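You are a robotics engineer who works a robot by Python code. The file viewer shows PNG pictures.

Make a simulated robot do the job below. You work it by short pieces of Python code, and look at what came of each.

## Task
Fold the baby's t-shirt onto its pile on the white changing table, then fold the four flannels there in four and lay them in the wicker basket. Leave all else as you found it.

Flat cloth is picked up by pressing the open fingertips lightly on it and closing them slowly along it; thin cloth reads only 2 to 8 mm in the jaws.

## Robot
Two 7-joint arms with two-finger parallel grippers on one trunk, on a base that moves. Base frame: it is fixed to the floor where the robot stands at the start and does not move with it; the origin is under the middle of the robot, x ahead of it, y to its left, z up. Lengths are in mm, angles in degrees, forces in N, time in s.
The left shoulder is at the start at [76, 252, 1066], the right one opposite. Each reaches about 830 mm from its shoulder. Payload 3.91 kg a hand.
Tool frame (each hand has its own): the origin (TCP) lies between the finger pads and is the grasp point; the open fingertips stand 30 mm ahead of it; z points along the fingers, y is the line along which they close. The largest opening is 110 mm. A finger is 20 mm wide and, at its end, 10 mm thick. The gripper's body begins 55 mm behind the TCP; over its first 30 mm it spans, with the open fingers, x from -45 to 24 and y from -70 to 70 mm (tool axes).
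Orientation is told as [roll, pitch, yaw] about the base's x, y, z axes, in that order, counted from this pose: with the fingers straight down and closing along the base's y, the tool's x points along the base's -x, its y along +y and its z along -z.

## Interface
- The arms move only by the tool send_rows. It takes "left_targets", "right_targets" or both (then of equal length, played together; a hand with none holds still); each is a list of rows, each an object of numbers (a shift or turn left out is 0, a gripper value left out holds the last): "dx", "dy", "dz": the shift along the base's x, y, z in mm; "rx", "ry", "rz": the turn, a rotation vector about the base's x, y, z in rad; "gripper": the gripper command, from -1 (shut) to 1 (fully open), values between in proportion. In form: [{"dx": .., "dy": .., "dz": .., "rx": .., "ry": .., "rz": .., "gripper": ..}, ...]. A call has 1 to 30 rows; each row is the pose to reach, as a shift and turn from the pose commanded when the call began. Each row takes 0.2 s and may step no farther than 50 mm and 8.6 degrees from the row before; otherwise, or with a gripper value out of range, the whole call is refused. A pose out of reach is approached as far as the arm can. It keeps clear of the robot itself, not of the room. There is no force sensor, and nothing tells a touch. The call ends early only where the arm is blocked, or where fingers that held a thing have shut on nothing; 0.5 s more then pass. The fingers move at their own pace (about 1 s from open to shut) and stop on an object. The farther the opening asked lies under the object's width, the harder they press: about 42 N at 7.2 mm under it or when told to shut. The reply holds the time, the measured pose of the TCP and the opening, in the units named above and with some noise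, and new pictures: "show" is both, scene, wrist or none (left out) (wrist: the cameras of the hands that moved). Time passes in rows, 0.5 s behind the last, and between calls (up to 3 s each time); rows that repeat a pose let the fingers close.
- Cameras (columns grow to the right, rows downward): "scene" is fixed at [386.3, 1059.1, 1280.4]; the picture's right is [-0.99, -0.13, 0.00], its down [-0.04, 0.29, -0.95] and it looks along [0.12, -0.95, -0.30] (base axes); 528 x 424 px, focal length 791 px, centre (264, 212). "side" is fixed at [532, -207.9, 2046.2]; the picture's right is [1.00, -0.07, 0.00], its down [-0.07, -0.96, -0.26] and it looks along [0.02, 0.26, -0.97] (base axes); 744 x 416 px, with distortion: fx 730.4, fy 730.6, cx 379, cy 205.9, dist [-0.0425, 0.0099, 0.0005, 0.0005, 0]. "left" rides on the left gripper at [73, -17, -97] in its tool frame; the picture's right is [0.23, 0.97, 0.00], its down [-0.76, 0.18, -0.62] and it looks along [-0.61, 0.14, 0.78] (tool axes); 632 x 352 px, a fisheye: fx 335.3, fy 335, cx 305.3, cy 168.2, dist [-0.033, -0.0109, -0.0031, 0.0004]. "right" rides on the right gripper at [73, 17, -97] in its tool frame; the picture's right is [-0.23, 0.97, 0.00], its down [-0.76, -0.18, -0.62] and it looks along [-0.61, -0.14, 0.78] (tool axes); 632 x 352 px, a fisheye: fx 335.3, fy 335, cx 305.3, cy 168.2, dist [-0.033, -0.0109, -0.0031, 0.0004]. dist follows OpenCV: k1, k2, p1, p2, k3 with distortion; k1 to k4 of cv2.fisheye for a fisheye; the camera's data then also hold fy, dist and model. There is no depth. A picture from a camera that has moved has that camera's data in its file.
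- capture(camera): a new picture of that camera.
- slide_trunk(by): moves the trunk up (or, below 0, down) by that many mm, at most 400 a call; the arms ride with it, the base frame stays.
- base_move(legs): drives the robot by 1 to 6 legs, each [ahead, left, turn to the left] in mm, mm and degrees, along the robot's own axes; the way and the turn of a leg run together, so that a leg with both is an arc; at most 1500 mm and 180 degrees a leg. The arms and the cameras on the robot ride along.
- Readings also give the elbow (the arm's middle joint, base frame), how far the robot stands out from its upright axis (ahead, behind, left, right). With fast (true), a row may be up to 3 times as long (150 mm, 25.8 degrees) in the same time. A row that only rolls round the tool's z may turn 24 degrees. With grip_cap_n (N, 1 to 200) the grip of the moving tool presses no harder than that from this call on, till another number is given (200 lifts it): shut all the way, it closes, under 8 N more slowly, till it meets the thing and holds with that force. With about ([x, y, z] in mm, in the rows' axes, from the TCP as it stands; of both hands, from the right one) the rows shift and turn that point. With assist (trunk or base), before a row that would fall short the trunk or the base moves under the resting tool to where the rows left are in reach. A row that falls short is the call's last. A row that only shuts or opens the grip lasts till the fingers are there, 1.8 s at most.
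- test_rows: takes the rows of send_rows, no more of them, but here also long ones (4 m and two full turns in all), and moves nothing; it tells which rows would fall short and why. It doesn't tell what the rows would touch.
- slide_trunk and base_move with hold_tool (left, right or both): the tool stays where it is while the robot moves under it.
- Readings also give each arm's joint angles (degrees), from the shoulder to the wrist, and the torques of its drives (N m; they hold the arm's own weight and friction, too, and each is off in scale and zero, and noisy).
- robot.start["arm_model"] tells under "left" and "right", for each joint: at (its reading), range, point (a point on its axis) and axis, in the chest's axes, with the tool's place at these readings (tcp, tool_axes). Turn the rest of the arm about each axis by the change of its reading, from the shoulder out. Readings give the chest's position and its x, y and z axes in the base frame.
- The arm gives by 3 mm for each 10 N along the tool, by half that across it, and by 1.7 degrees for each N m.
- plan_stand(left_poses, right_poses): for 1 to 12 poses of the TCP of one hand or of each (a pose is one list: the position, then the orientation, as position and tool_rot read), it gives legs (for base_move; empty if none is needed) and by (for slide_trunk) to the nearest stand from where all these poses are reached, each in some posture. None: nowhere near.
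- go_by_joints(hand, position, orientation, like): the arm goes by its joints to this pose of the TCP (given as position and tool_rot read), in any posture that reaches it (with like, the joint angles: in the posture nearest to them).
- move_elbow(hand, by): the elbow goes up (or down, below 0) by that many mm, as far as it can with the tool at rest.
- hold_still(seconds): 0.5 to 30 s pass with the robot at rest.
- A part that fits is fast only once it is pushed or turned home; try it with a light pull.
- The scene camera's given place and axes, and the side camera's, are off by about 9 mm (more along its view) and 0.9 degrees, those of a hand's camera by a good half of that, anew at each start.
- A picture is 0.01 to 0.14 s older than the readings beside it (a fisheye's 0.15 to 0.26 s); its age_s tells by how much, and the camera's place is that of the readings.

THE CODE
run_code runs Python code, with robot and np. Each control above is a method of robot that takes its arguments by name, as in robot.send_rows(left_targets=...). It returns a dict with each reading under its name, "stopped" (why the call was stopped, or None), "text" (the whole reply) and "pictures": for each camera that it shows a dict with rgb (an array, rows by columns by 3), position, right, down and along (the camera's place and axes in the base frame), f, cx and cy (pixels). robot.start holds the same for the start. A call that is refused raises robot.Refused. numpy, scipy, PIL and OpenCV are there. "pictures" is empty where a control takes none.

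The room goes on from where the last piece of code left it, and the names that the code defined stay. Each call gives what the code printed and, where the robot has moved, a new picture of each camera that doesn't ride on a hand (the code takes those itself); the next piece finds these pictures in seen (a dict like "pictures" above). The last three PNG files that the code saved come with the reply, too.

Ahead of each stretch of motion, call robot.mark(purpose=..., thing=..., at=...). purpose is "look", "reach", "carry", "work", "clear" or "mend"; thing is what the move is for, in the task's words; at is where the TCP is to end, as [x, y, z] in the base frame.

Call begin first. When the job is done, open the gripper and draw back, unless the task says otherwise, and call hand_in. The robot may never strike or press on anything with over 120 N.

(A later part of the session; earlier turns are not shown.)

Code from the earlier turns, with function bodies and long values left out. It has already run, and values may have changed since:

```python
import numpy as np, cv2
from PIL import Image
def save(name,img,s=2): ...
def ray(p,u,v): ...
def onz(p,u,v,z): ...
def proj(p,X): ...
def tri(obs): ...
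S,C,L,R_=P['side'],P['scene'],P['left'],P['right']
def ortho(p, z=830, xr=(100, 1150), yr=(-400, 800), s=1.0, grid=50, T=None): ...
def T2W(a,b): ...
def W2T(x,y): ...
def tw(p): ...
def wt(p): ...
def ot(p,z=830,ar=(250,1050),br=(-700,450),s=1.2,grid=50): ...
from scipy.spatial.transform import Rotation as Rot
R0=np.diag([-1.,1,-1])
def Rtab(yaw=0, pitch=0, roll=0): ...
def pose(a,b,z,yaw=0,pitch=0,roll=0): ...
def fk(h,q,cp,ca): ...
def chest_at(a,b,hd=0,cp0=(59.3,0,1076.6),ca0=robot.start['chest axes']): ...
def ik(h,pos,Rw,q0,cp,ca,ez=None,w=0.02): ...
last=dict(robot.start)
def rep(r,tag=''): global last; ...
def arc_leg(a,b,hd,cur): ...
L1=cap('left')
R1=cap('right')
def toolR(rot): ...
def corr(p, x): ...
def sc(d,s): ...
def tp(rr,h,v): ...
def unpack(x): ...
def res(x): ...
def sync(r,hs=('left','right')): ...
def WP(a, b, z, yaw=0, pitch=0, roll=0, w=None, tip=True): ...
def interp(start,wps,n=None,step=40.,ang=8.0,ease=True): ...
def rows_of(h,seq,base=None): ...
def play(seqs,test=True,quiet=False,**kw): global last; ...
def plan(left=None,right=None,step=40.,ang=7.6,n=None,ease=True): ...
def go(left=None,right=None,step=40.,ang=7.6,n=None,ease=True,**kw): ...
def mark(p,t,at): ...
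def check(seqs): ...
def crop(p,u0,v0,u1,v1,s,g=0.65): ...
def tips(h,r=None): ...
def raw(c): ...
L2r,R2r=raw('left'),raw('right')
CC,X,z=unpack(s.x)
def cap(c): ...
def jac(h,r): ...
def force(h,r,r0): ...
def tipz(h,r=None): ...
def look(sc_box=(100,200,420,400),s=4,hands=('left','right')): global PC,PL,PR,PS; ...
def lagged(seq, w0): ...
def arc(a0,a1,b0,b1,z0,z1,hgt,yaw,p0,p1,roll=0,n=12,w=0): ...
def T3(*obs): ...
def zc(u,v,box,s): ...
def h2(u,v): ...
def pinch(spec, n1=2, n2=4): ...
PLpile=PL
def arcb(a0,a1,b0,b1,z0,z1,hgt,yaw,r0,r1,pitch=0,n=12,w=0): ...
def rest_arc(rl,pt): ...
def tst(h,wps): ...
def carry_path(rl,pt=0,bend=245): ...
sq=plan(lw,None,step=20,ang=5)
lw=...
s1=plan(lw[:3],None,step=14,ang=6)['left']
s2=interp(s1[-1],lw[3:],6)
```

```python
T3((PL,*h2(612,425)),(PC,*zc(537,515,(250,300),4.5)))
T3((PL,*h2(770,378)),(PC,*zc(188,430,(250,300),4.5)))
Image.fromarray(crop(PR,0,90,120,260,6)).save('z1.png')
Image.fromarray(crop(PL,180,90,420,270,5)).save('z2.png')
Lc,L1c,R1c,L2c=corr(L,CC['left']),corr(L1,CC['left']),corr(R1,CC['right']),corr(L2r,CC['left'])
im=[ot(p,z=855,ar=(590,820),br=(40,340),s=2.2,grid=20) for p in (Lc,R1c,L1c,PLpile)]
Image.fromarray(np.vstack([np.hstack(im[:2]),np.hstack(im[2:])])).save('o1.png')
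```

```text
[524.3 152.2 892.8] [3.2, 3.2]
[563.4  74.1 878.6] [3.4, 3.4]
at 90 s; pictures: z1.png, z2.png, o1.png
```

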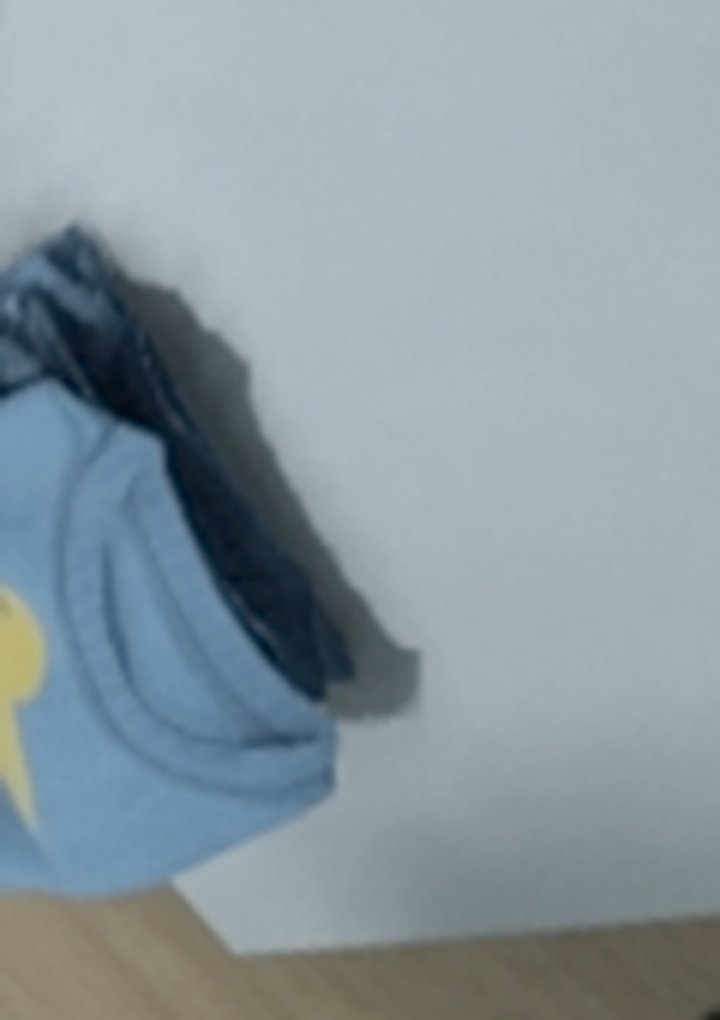

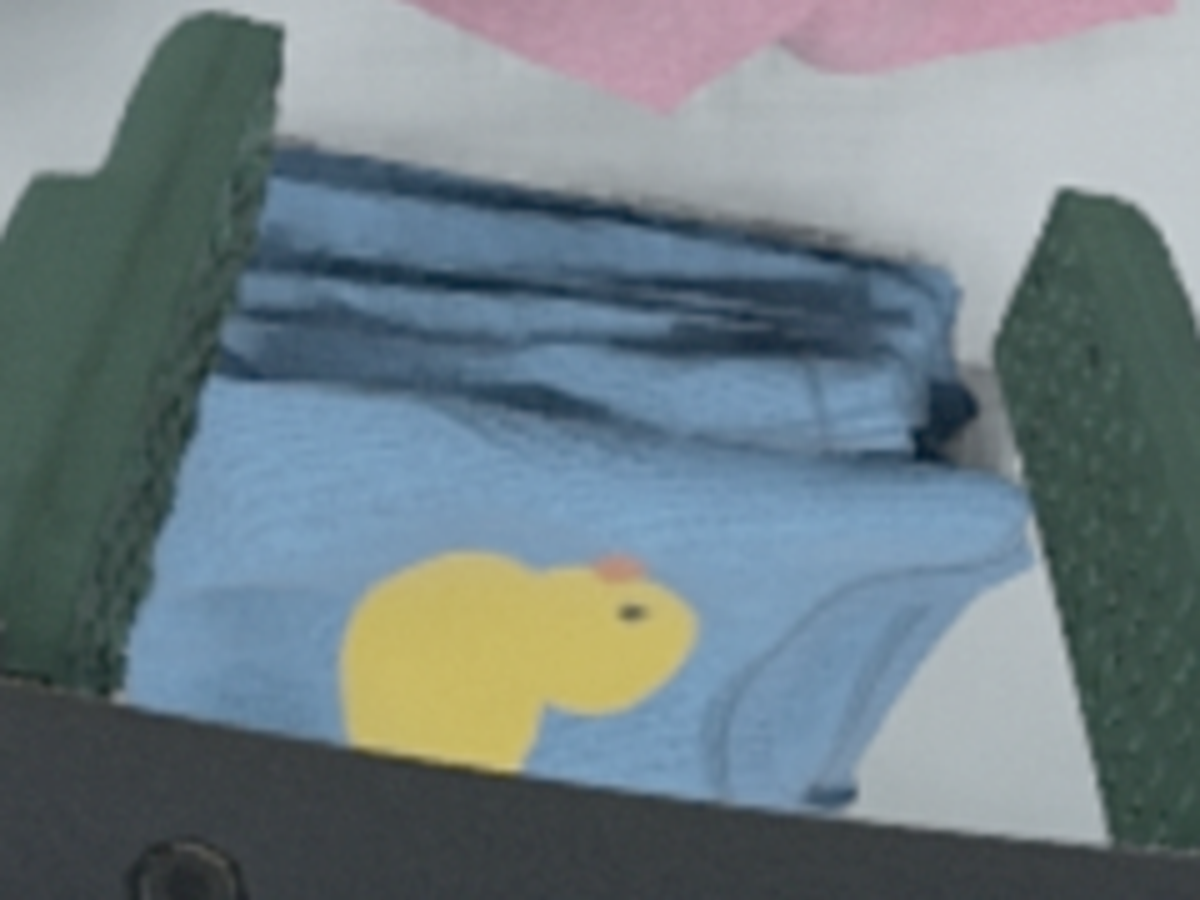

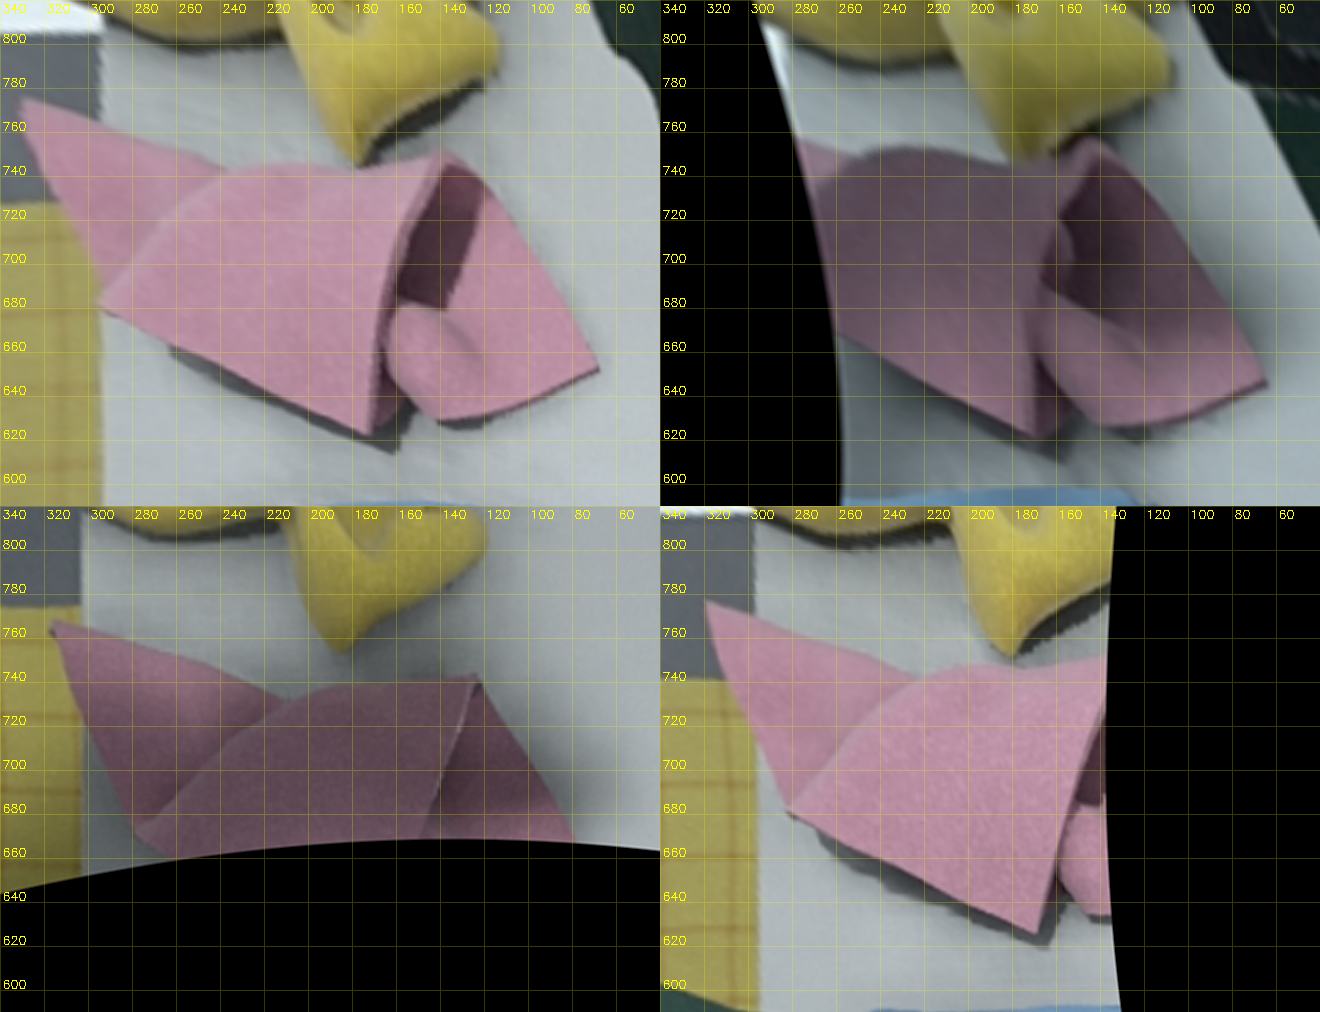

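```python
def ona(p,u,v,a):
    o,d=ray(p,u,v);o,d=wt(o),wt(d);return o+d*(a-o[0])/d[0]
def onb(p,u,v,b):
    o,d=ray(p,u,v);o,d=wt(o),wt(d);return o+d*(b-o[1])/d[1]
bx=(250,300)
for uv in [(650,335),(780,325),(900,350),(1000,440),(1135,515)]:
    print(uv,[ona(PC,*zc(*uv,bx,4.5),a).round().tolist() for a in (440,460,480)])
for uv in [(335,720),(333,790),(100,895),(0,885)]:
    print('R',uv,[ona(PR,*zc(*uv,(0,90),6),a).round().tolist() for a in (440,460,480)])
T3((PR,*zc(335,720,(0,90),6)),(PC,*zc(650,335,bx,4.5)))
T3((PR,*zc(160,440,(0,90),6)),(PC,*zc(270,405,bx,4.5)))
T3((PR,*zc(50,378,(0,90),6)),(PC,*zc(188,430,bx,4.5)))
T3((PR,*zc(75,228,(0,90),6)),(PL,*zc(950,270,(180,90),5)))
```

```text
(650, 335) [[440.0, 70.0, 876.0], [460.0, 98.0, 895.0], [480.0, 126.0, 913.0]]
(780, 325) [[440.0, 117.0, 903.0], [460.0, 143.0, 920.0], [480.0, 169.0, 937.0]]
(900, 350) [[440.0, 157.0, 917.0], [460.0, 182.0, 934.0], [480.0, 206.0, 951.0]]
(1000, 440) [[440.0, 190.0, 914.0], [460.0, 213.0, 931.0], [480.0, 235.0, 948.0]]
(1135, 515) [[440.0, 229.0, 919.0], [460.0, 250.0, 936.0], [480.0, 270.0, 952.0]]
R (335, 720) [[440.0, 103.0, 864.0], [460.0, 59.0, 891.0], [480.0, 16.0, 917.0]]
R (333, 790) [[440.0, 81.0, 892.0], [460.0, 40.0, 916.0], [480.0, -1.0, 939.0]]
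R (100, 895) [[440.0, 193.0, 920.0], [460.0, 141.0, 941.0], [480.0, 89.0, 962.0]]
R (0, 885) [[440.0, 285.0, 912.0], [460.0, 224.0, 934.0], [480.0, 163.0, 955.0]]
[448.8  79.3 880.5] [2.8, 2.8]
[538.1  68.5 878.7] [0.3, 0.3]
[566.9  84.6 887.4] [0.8, 0.8]
[591.7  98.6 844.6] [5.6, 5.6]
at 90 s; pictures: none, as the robot has not moved
```

```python
lw=[WP(560,170,995,180,-5,0,70),WP(490,160,965,180,-12,0,70)]
sq=plan(lw,None);check(sq)
mark('mend',"baby's t-shirt",lw[-1])
r=play(sq)
look(sc_box=None,hands=('left',))
Image.fromarray(ot(PL,z=893,ar=(380,640),br=(30,330),s=3.5,grid=20)).save('right.png')
```

```text
left 6 err 0.0 q [140, 52, -84, 135, -57, 94, 99] elbow b 458.0 469.0 z 1138.0 end [ 552.  465. 1138.]
every row is in reach
 t=91.5 stop=None
  left: T[496.1, 160.6, 994.3] w=69.5 q=[140, 52, -84, 135, -57, 94, 99] el=[552, 465, 1138] tq=[15.13, -1.02, 7.39, -2.81, 0.26, 0.05]
  right: T[570.1, -329.9, 1039.8] w=38.4 q=[143, 52, -90, 102, -73, 104, 39] el=[323, -495, 1149] tq=[14.71, -3.17, 6.39, -1.3, -0.06, -0.09]
at 91 s; pictures: scene, side, left.png, right.png
```

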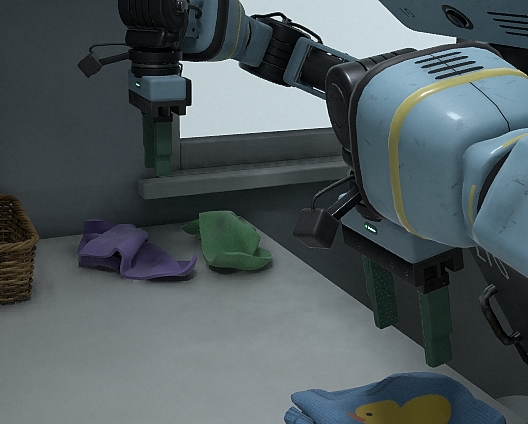

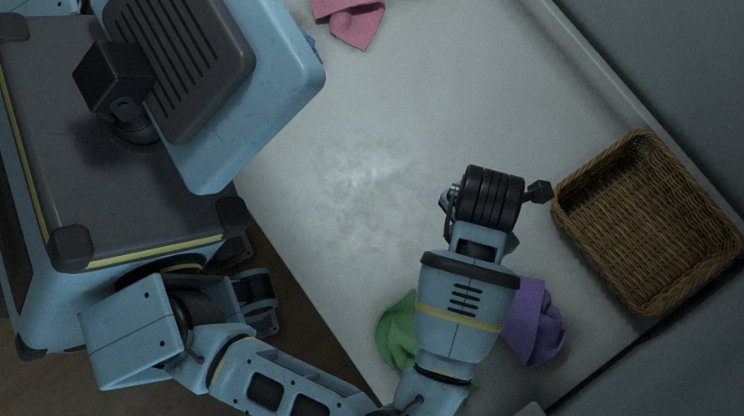

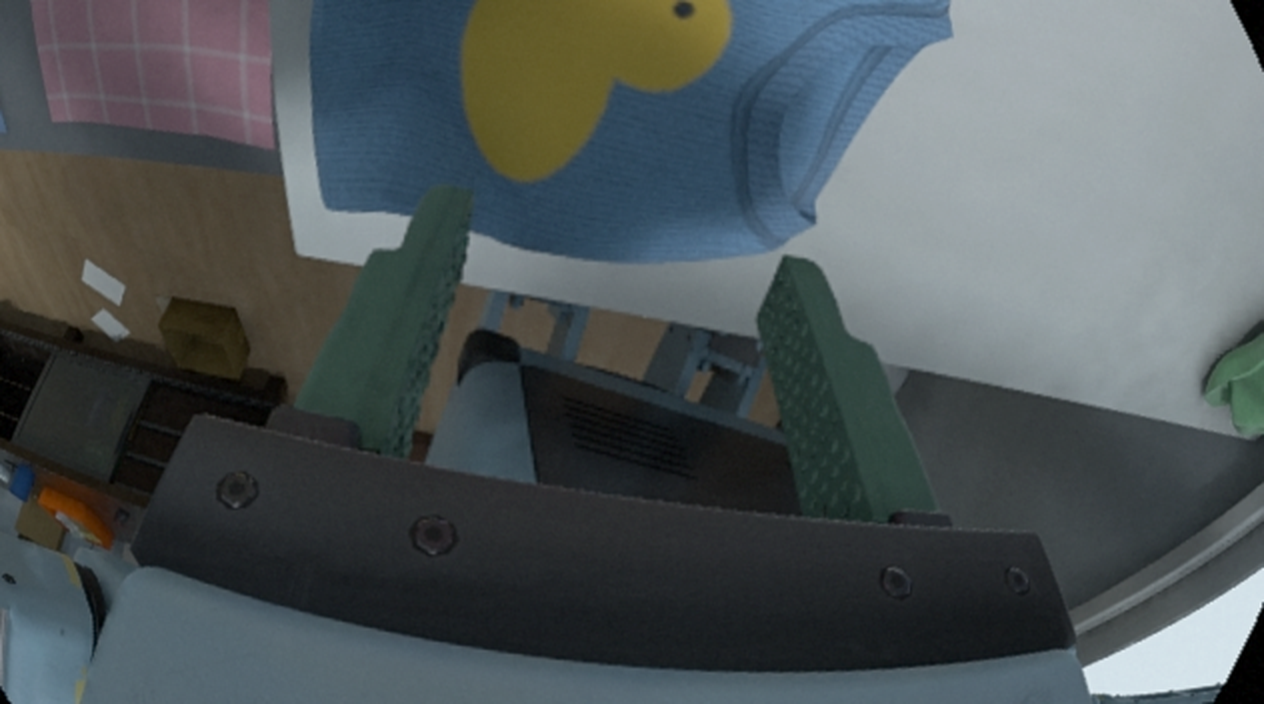

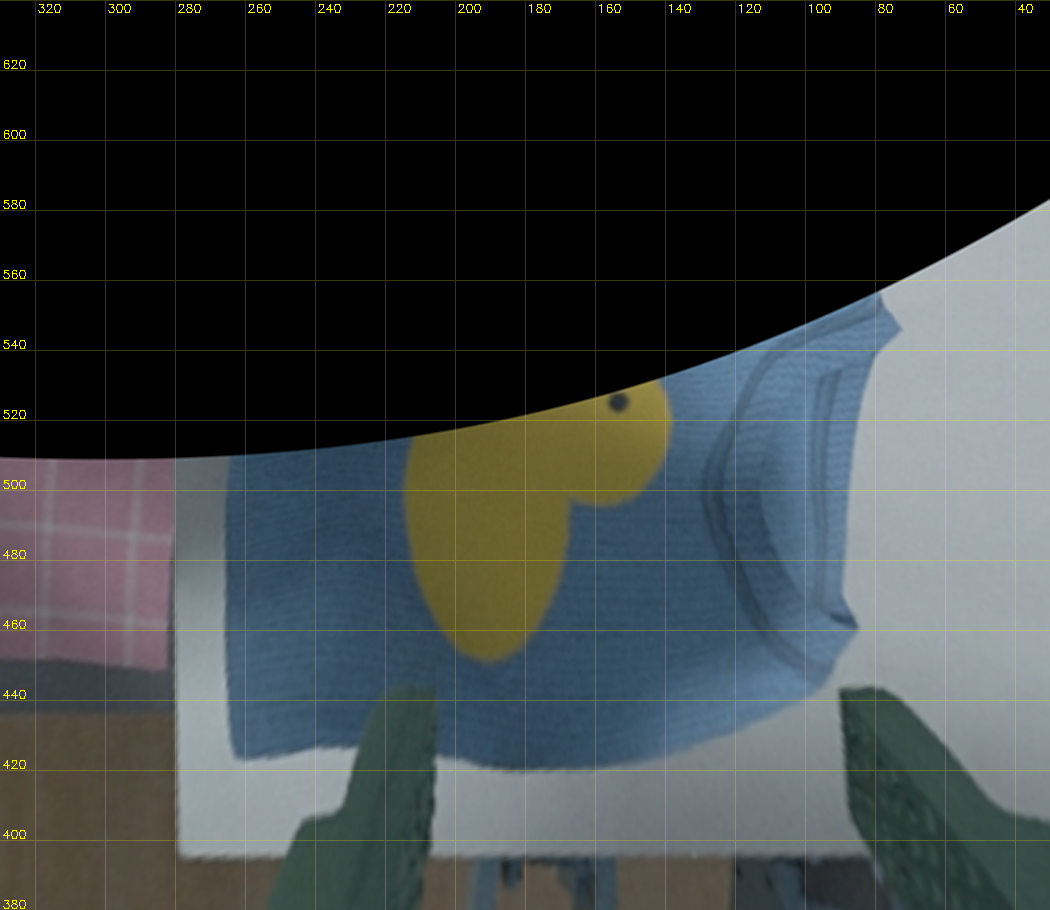

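```python
lw=[WP(460,165,930,180,-15,0,62),WP(459,165,905,180,-16,0,62),WP(464,172,888,180,-16,0,62)]
sq=plan(lw,None,step=16);check(sq)
mark('mend',"baby's t-shirt",lw[-1])
r=play(sq);print(tipz('left'))
look(sc_box=(250,300,528,424),s=4.5,hands=('left',))
```

```text
left 6 err 0.0 q [130, 55, -91, 142, -67, 87, 100] elbow b 468.0 480.0 z 1096.0 end [ 550.  480. 1096.]
every row is in reach
 t=93.1 stop=None
  left: T[470.8, 170.9, 919.8] w=61.2 q=[129, 55, -89, 142, -66, 88, 100] el=[550, 479, 1094] tq=[13.4, -1.29, 4.8, -1.38, -1.22, 0.37]
  right: T[569.1, -330.5, 1039.8] w=38.4 q=[143, 52, -90, 102, -73, 104, 39] el=[323, -495, 1149] tq=[14.5, -2.62, 7.11, -1.63, -0.08, -0.05]
890.9912333080082
at 94 s; pictures: scene, side, left.png, z1.png
```

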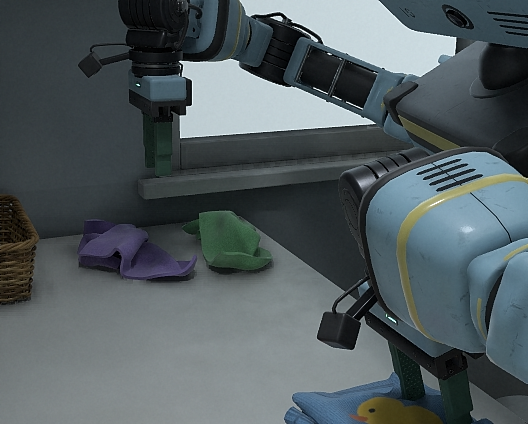

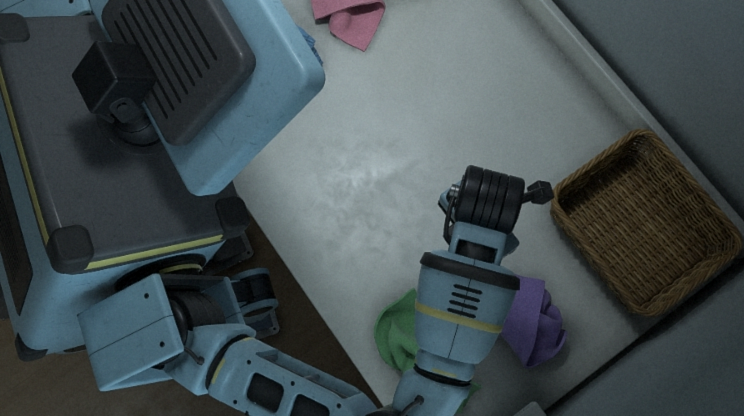

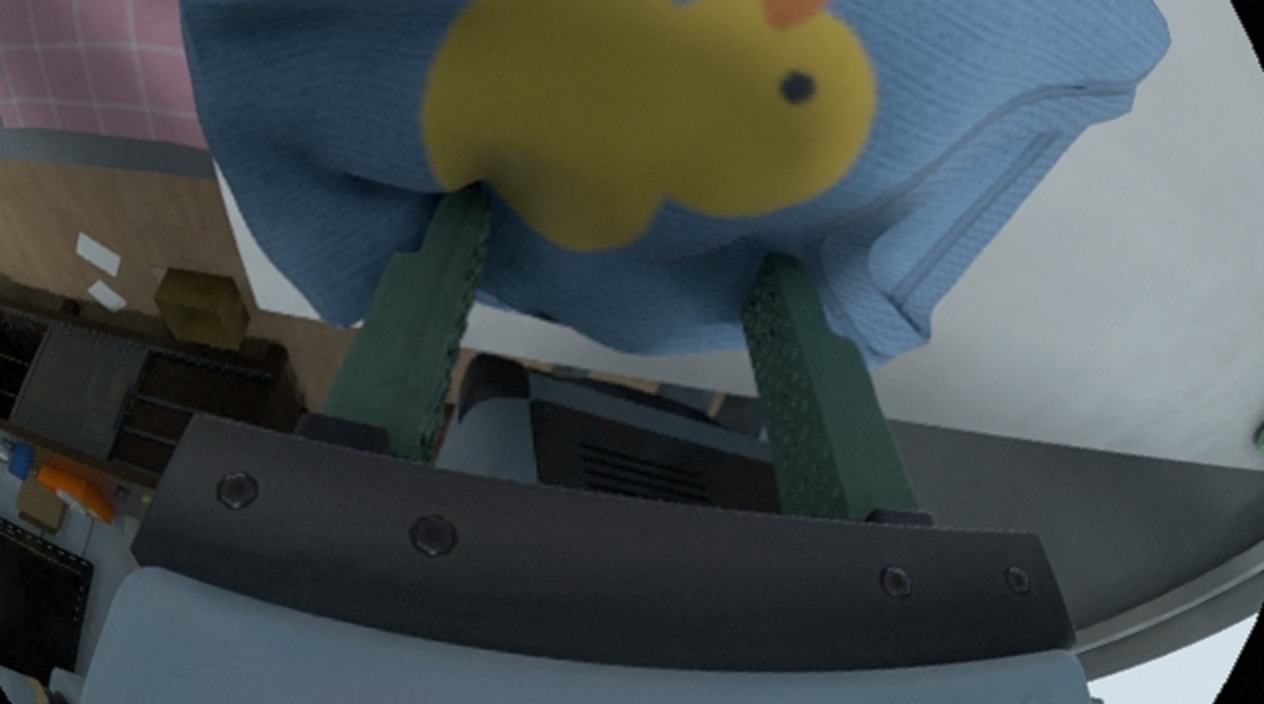

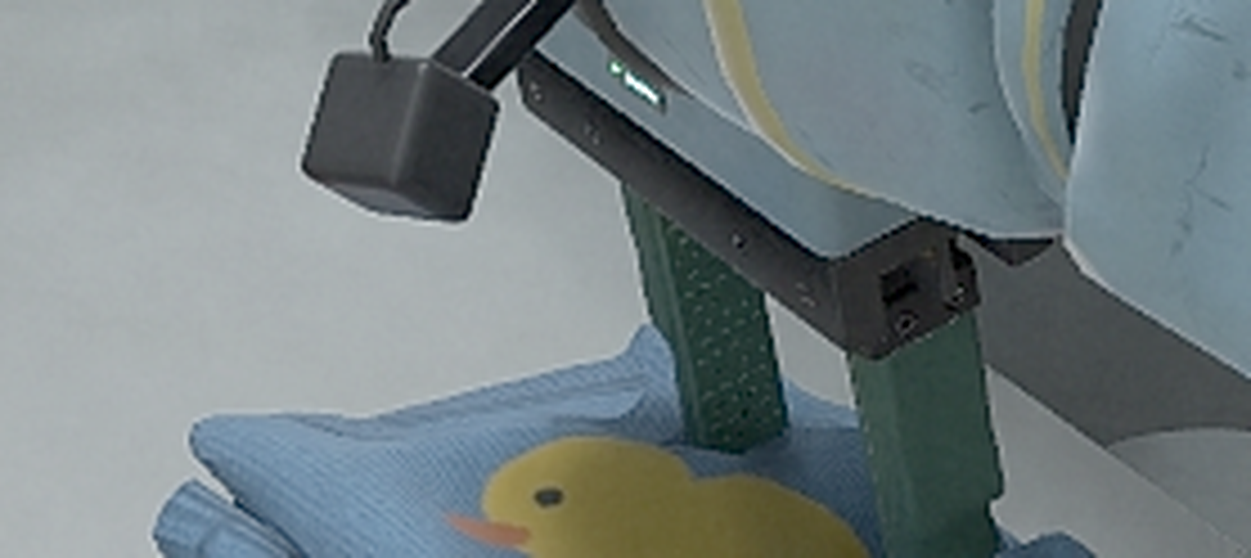

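```python
Bp=T3((Lc,*h2(1088,97)),(PLpile,*h2(350,70)),(R1c,*h2(1200,157)))
lw=[WP(466,173,925,180,-15,0,62),WP(520,178,950,160,-8,0,50),WP(600,178,935,128,0,0,40),WP(632,178,905,115,0,0,40)]
sq=plan(lw,None,step=32);check(sq)
mark('reach','pink flannel',lw[-1])
r=play(sq)
look(sc_box=(250,300,528,424),s=4.5,hands=('left',))
Image.fromarray(ot(PL,z=Bp[2],ar=(560,760),br=(80,300),s=4,grid=20)).save('right.png')
```

```text
[623.3 170.3 855.8] [2.0, 3.4, 2.2]
left 10 err 0.0 q [127, 54, -84, 121, -83, 96, 16] elbow b 474.0 482.0 z 1087.0 end [ 554.  474. 1087.]
every row is in reach
 t=96.1 stop=None
  left: T[631.7, 178.1, 934.3] w=39.1 q=[126, 54, -84, 121, -83, 97, 16] el=[554, 474, 1085] tq=[19.49, 0.4, 8.85, -0.01, -0.13, 0.06]
  right: T[569.8, -330.1, 1039.7] w=38.4 q=[143, 52, -90, 102, -73, 104, 39] el=[323, -496, 1150] tq=[14.42, -2.76, 6.46, -1.64, -0.02, -0.04]
at 96 s; pictures: scene, side, left.png, z1.png, right.png
```

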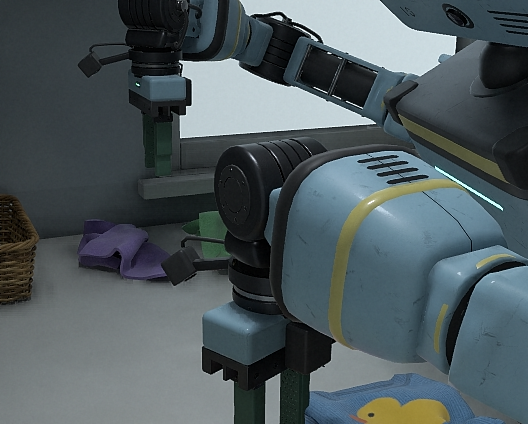

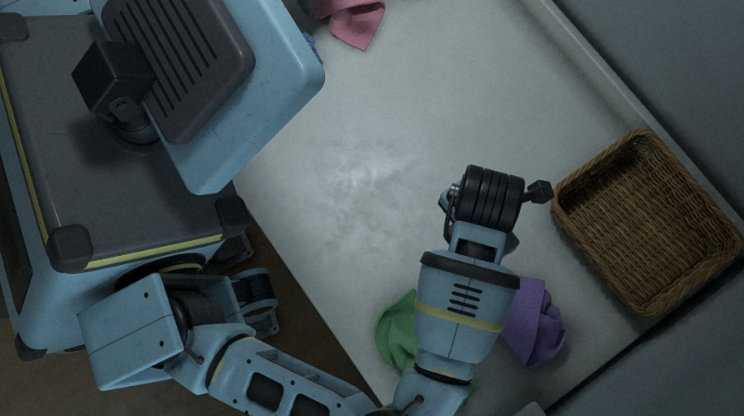

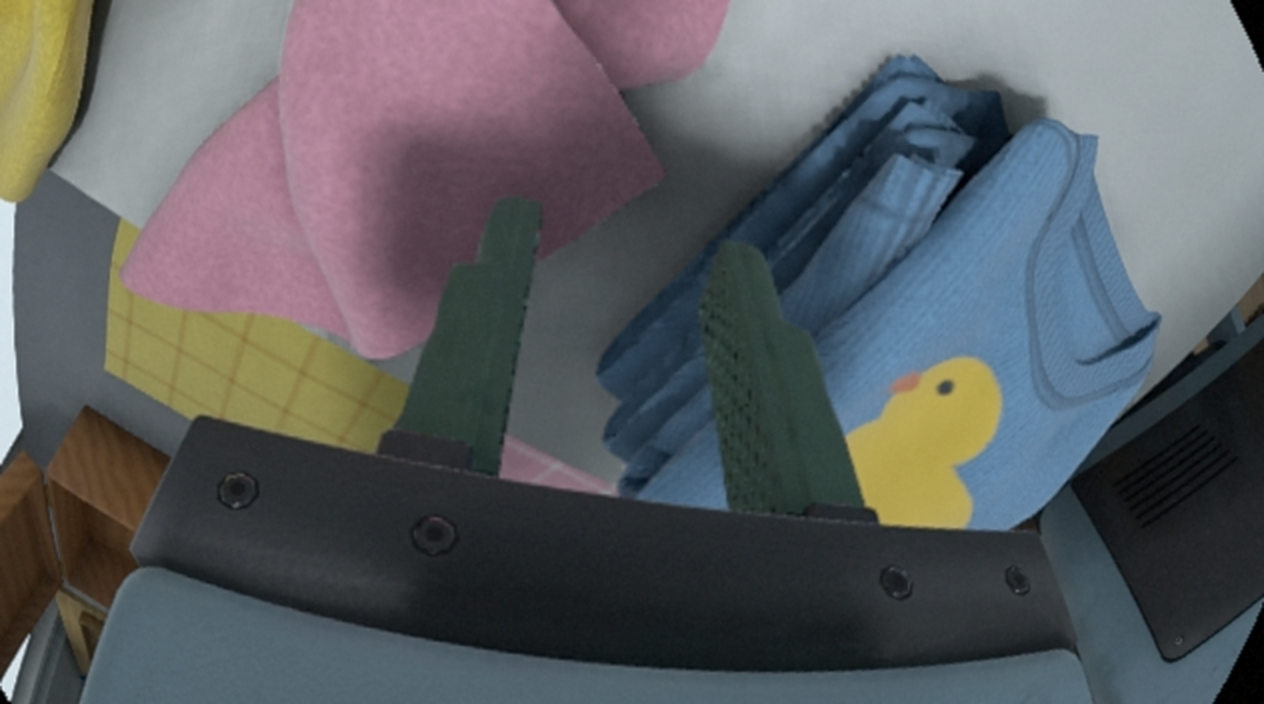

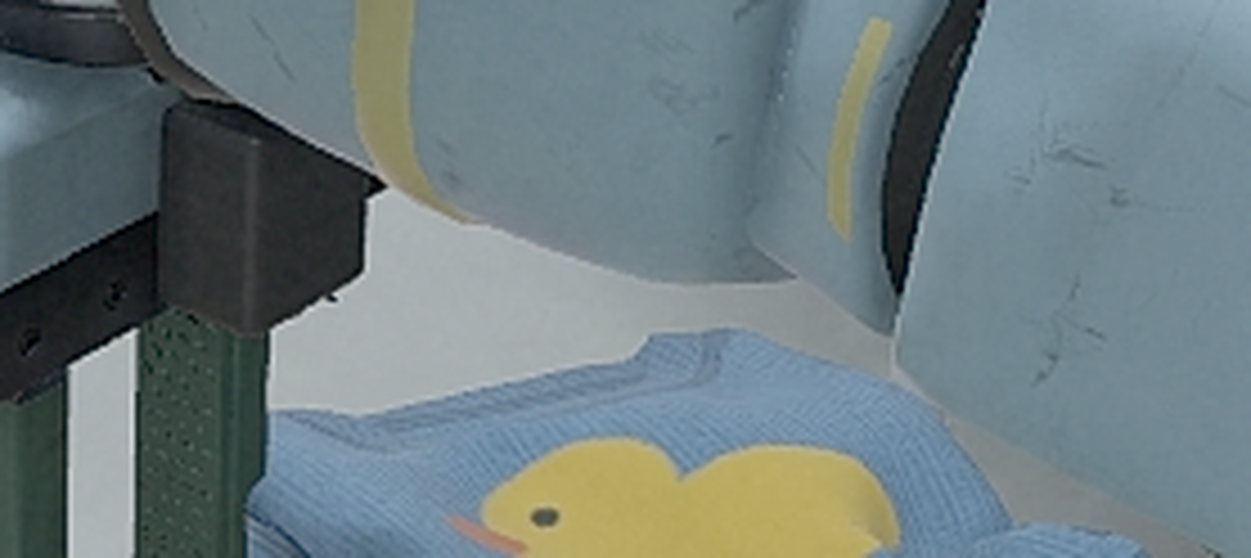

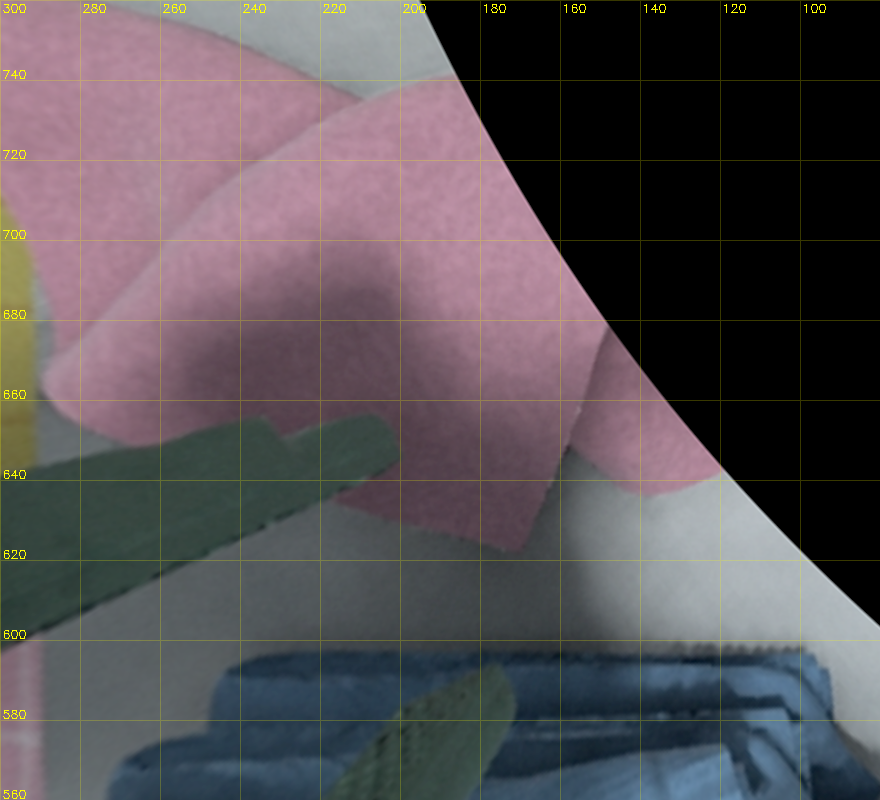

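```python
def U(hd): return np.array([np.cos(np.radians(hd)),np.sin(np.radians(hd))])
c=np.array([622,170])+11*U(27)
r=go([WP(*c,843,117,0,0,40)],step=20);print(tipz('left'))
look(sc_box=None,hands=('left',))
```

```text
t=97.3 stop=None
  left: T[631.9, 174.5, 879.8] w=39.1 q=[120, 54, -88, 122, -91, 91, 18] el=[555, 474, 1064] tq=[12.33, 0.15, 3.93, 0.48, 0.05, -0.25]
  right: T[568.8, -329.9, 1040.3] w=38.4 q=[143, 52, -90, 102, -74, 103, 39] el=[322, -496, 1151] tq=[14.33, -2.21, 6.33, -1.32, -0.08, -0.14]
849.8037467125146
at 97 s; pictures: scene, side, left.png
```

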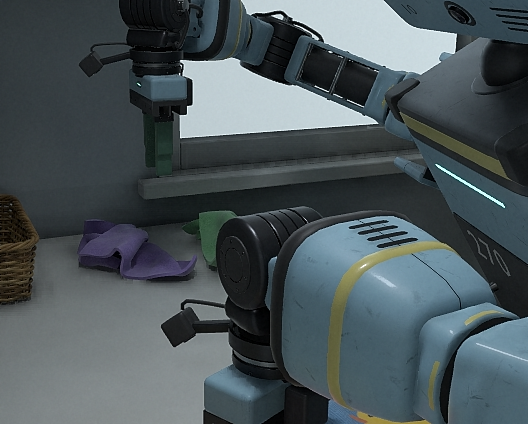

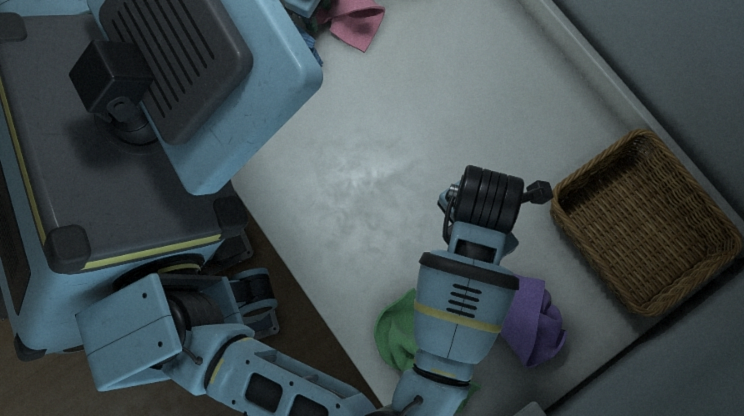

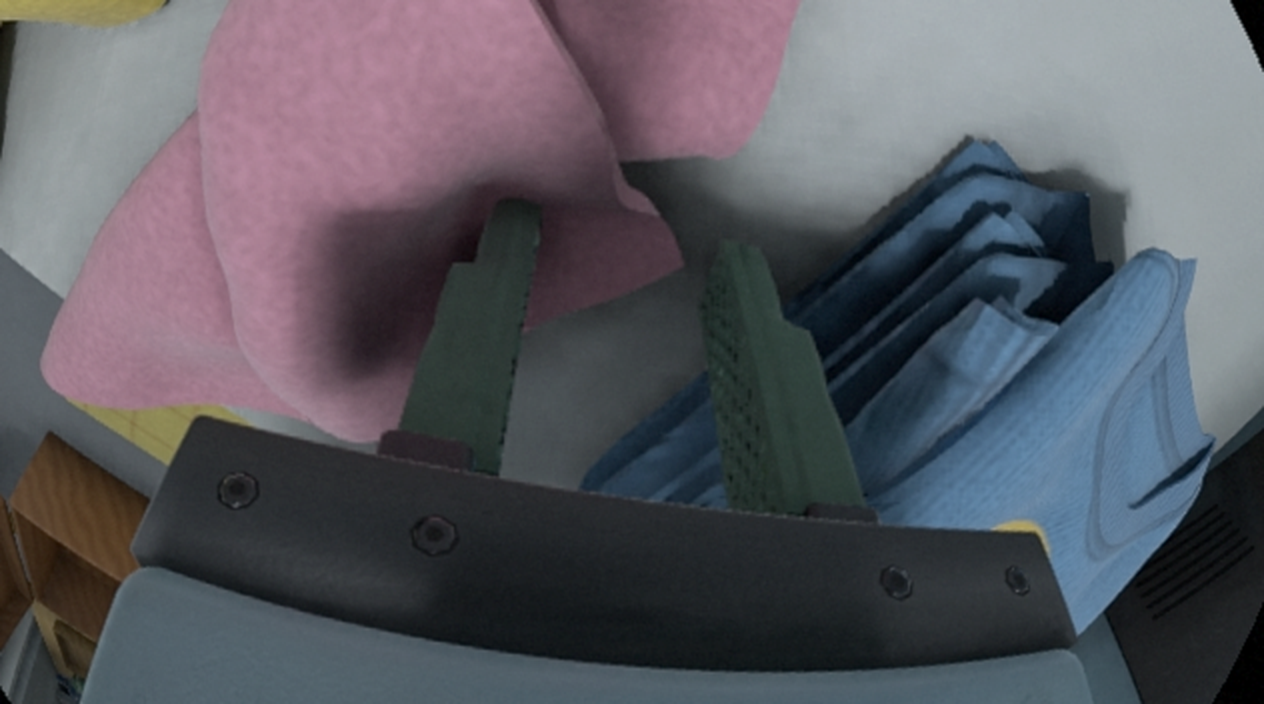

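```python
for z in (842,846,850,854,858,862): print(z,wt(onz(PL,*h2(683,266),z)).round(1))
print(tips('left'))
for v in [(10,19.5,30),(-10,19.5,30),(10,-19.5,30)]: print(v,proj(PL,tp(last,'left',v))*2)
Image.fromarray(crop(PL,230,60,400,180,7)).save('z1.png')
Image.fromarray(crop(PS,290,0,400,70,9)).save('z2.png')
```

```text
842 [618.1 169.8 842. ]
846 [620.  168.2 846. ]
850 [622.  166.6 850. ]
854 [623.9 165.  854. ]
858 [625.8 163.3 858. ]
862 [627.7 161.7 862. ]
[array([654.3, 185.8, 850.2]), array([610.5, 163.6, 849.4])]
(10, 19.5, 30) [[719.35267525 243.23918407]]
(-10, 19.5, 30) [[693.57977951 313.18319683]]
(10, -19.5, 30) [[547.46235692 207.75933807]]
at 97 s; pictures: z1.png, z2.png
```

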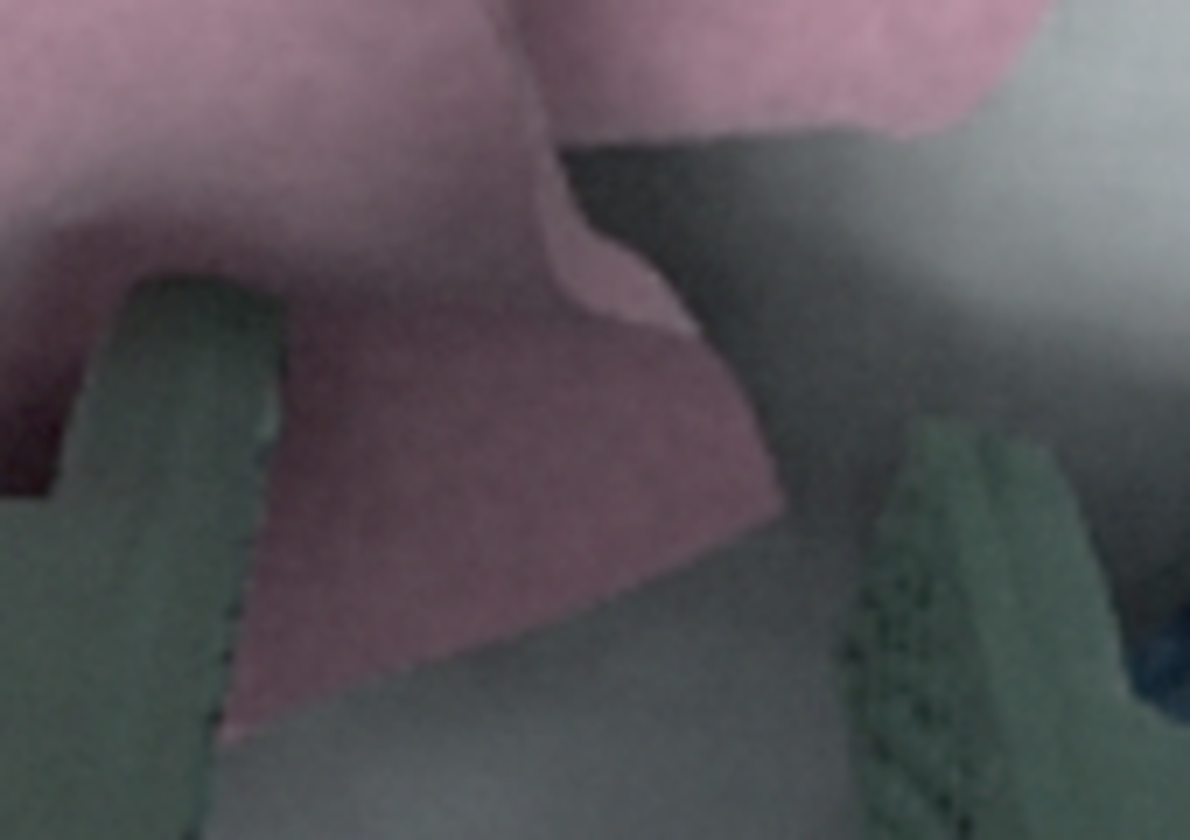

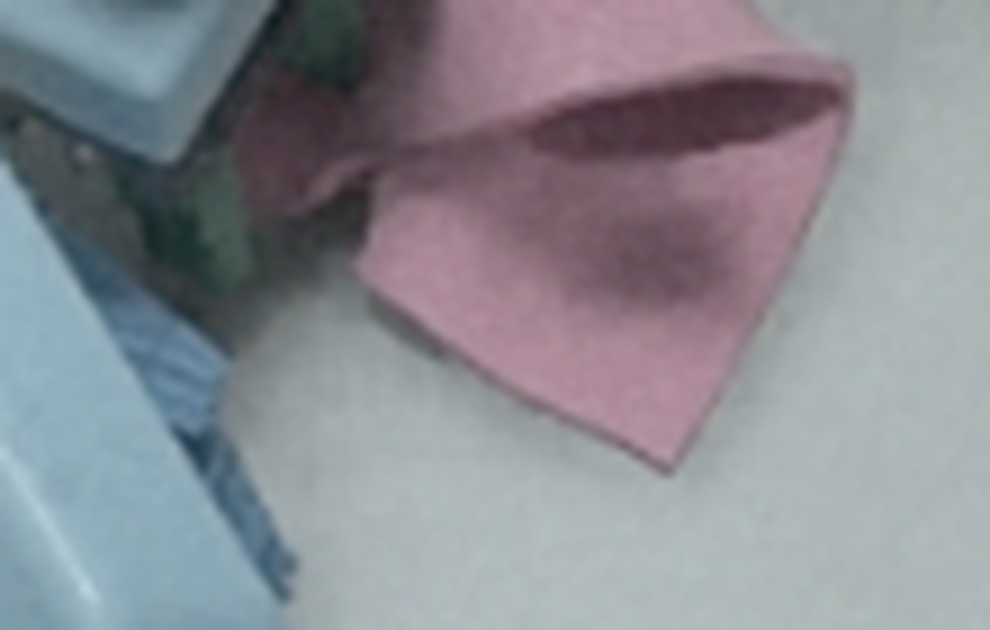

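```python
def Rt(yaw,hd=0,t=0):
    u=U(hd);return Rot.from_euler('z',31.5,degrees=True)*Rot.from_rotvec(np.radians(t)*np.array([u[1],-u[0],0]))*Rot.from_euler('z',yaw,degrees=True)
def WQ(p,Rr,w):
    return [wt(tw(p)-30*(Rr.as_matrix()@R0)[:,2]),Rr,w]
def WIN(pin,yaw,hd,t,w):
    # pin: where the inner finger's inner tip edge stands; hd: heading into the cloth; t: lean (fingers point inward)
    u=U(hd);ax=np.array([u[0]*np.cos(np.radians(t)),u[1]*np.cos(np.radians(t)),np.sin(np.radians(t))])
    return WQ(np.array(pin,float)-ax*max(w,5)/2,Rt(yaw,hd,t),w)
pin=[*(np.array([631.9,174.5])+19.5*U(27)),847.5]
mark('work','pink flannel',WIN(pin,117,27,10,0))
r=pinch({'left':(WIN(pin,117,27,10,39),WIN(pin,117,27,10,0))},n1=2,n2=6);print(tipz('left'))
look(sc_box=None,hands=('left',))
Image.fromarray(crop(PS,290,0,400,70,9)).save('z2.png')
```

```text
t=104.3 stop=None
  left: T[642.0, 178.7, 879.3] w=6.1 q=[121, 53, -90, 125, -100, 94, 22] el=[560, 467, 1066] tq=[16.12, 0.92, 6.66, -0.16, -0.5, 0.06]
  right: T[569.7, -330.1, 1039.8] w=38.4 q=[143, 52, -90, 102, -74, 103, 39] el=[322, -496, 1151] tq=[14.21, -2.65, 6.82, -1.86, -0.05, -0.01]
849.774311642616
at 104 s; pictures: scene, side, left.png, z2.png
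```

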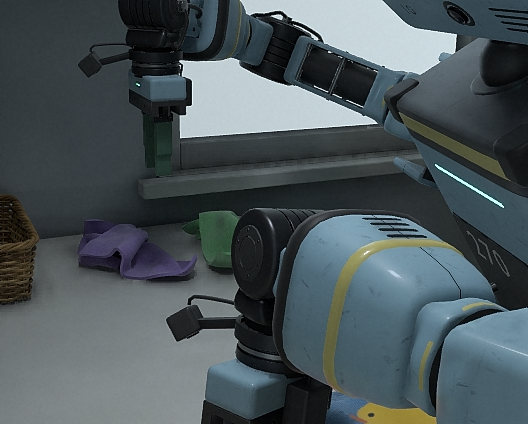

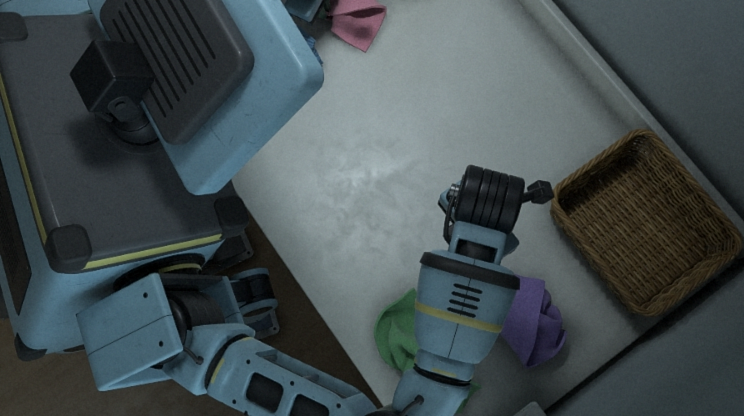

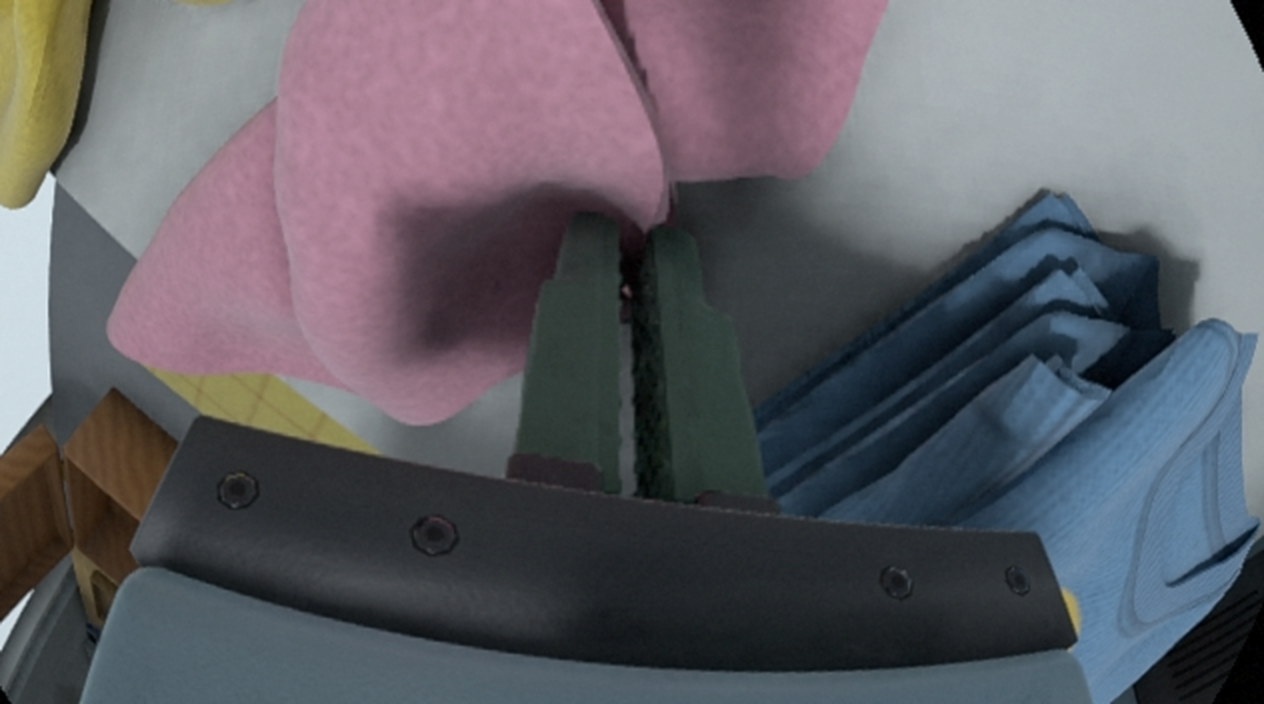

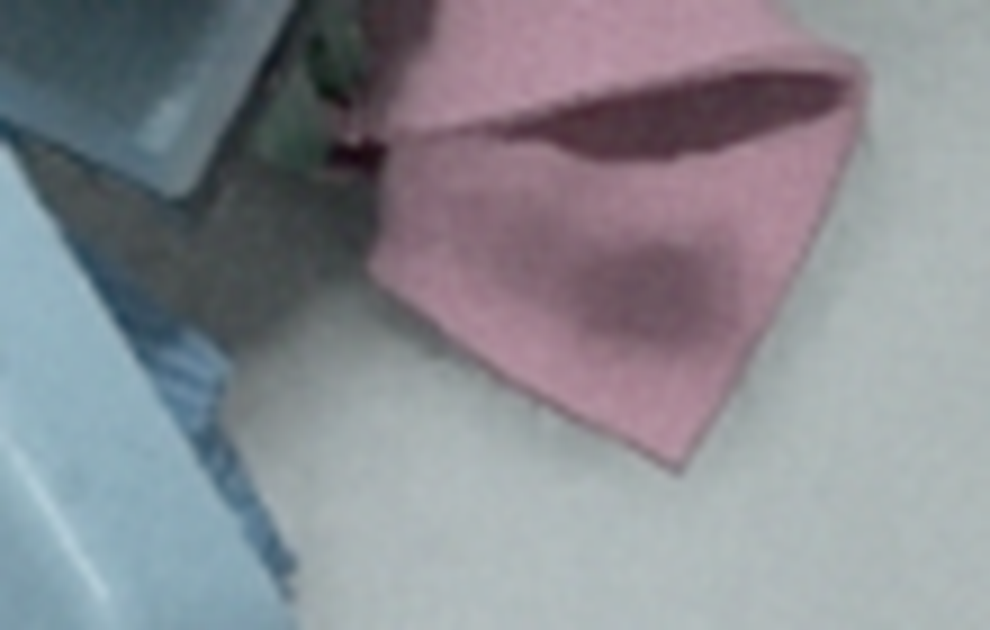

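```python
lw=[WQ((655,188,890),Rt(117,27,6),0),WQ((680,200,935),Rt(112,-70,12),0),WQ((700,205,962),Rt(108,-90,22),0)]
rw=[WQ((630,-60,960),Rt(-190),40)]
sq=plan(lw,rw,step=30);check(sq)
mark('work','pink flannel',lw[-1])
r=play(sq)
look(sc_box=None)
Image.fromarray(crop(PS,280,0,440,100,7)).save('z2.png')
```

```text
left 10 err 0.0 q [124, 64, -75, 107, -72, 87, -14] elbow b 470.0 520.0 z 1071.0 end [ 515.  520. 1082.]
right 10 err 0.0 q [139, 12, -92, 89, -74, 92, 74] elbow b -488.0 -322.0 z 1153.0 end [ 469. -322. 1163.]
every row is in reach
 t=106.8 stop=None
  left: T[700.4, 216.4, 990.4] w=4.9 q=[125, 64, -76, 107, -72, 87, -13] el=[516, 520, 1081] tq=[18.4, -0.51, 9.62, -0.4, 0.11, -0.25]
  right: T[630.3, -59.6, 989.8] w=38.4 q=[140, 12, -93, 89, -73, 92, 74] el=[468, -321, 1164] tq=[16.5, 1.89, 7.06, -1.79, -0.13, -0.1]
at 107 s; pictures: scene, side, left.png, right.png, z2.png
```

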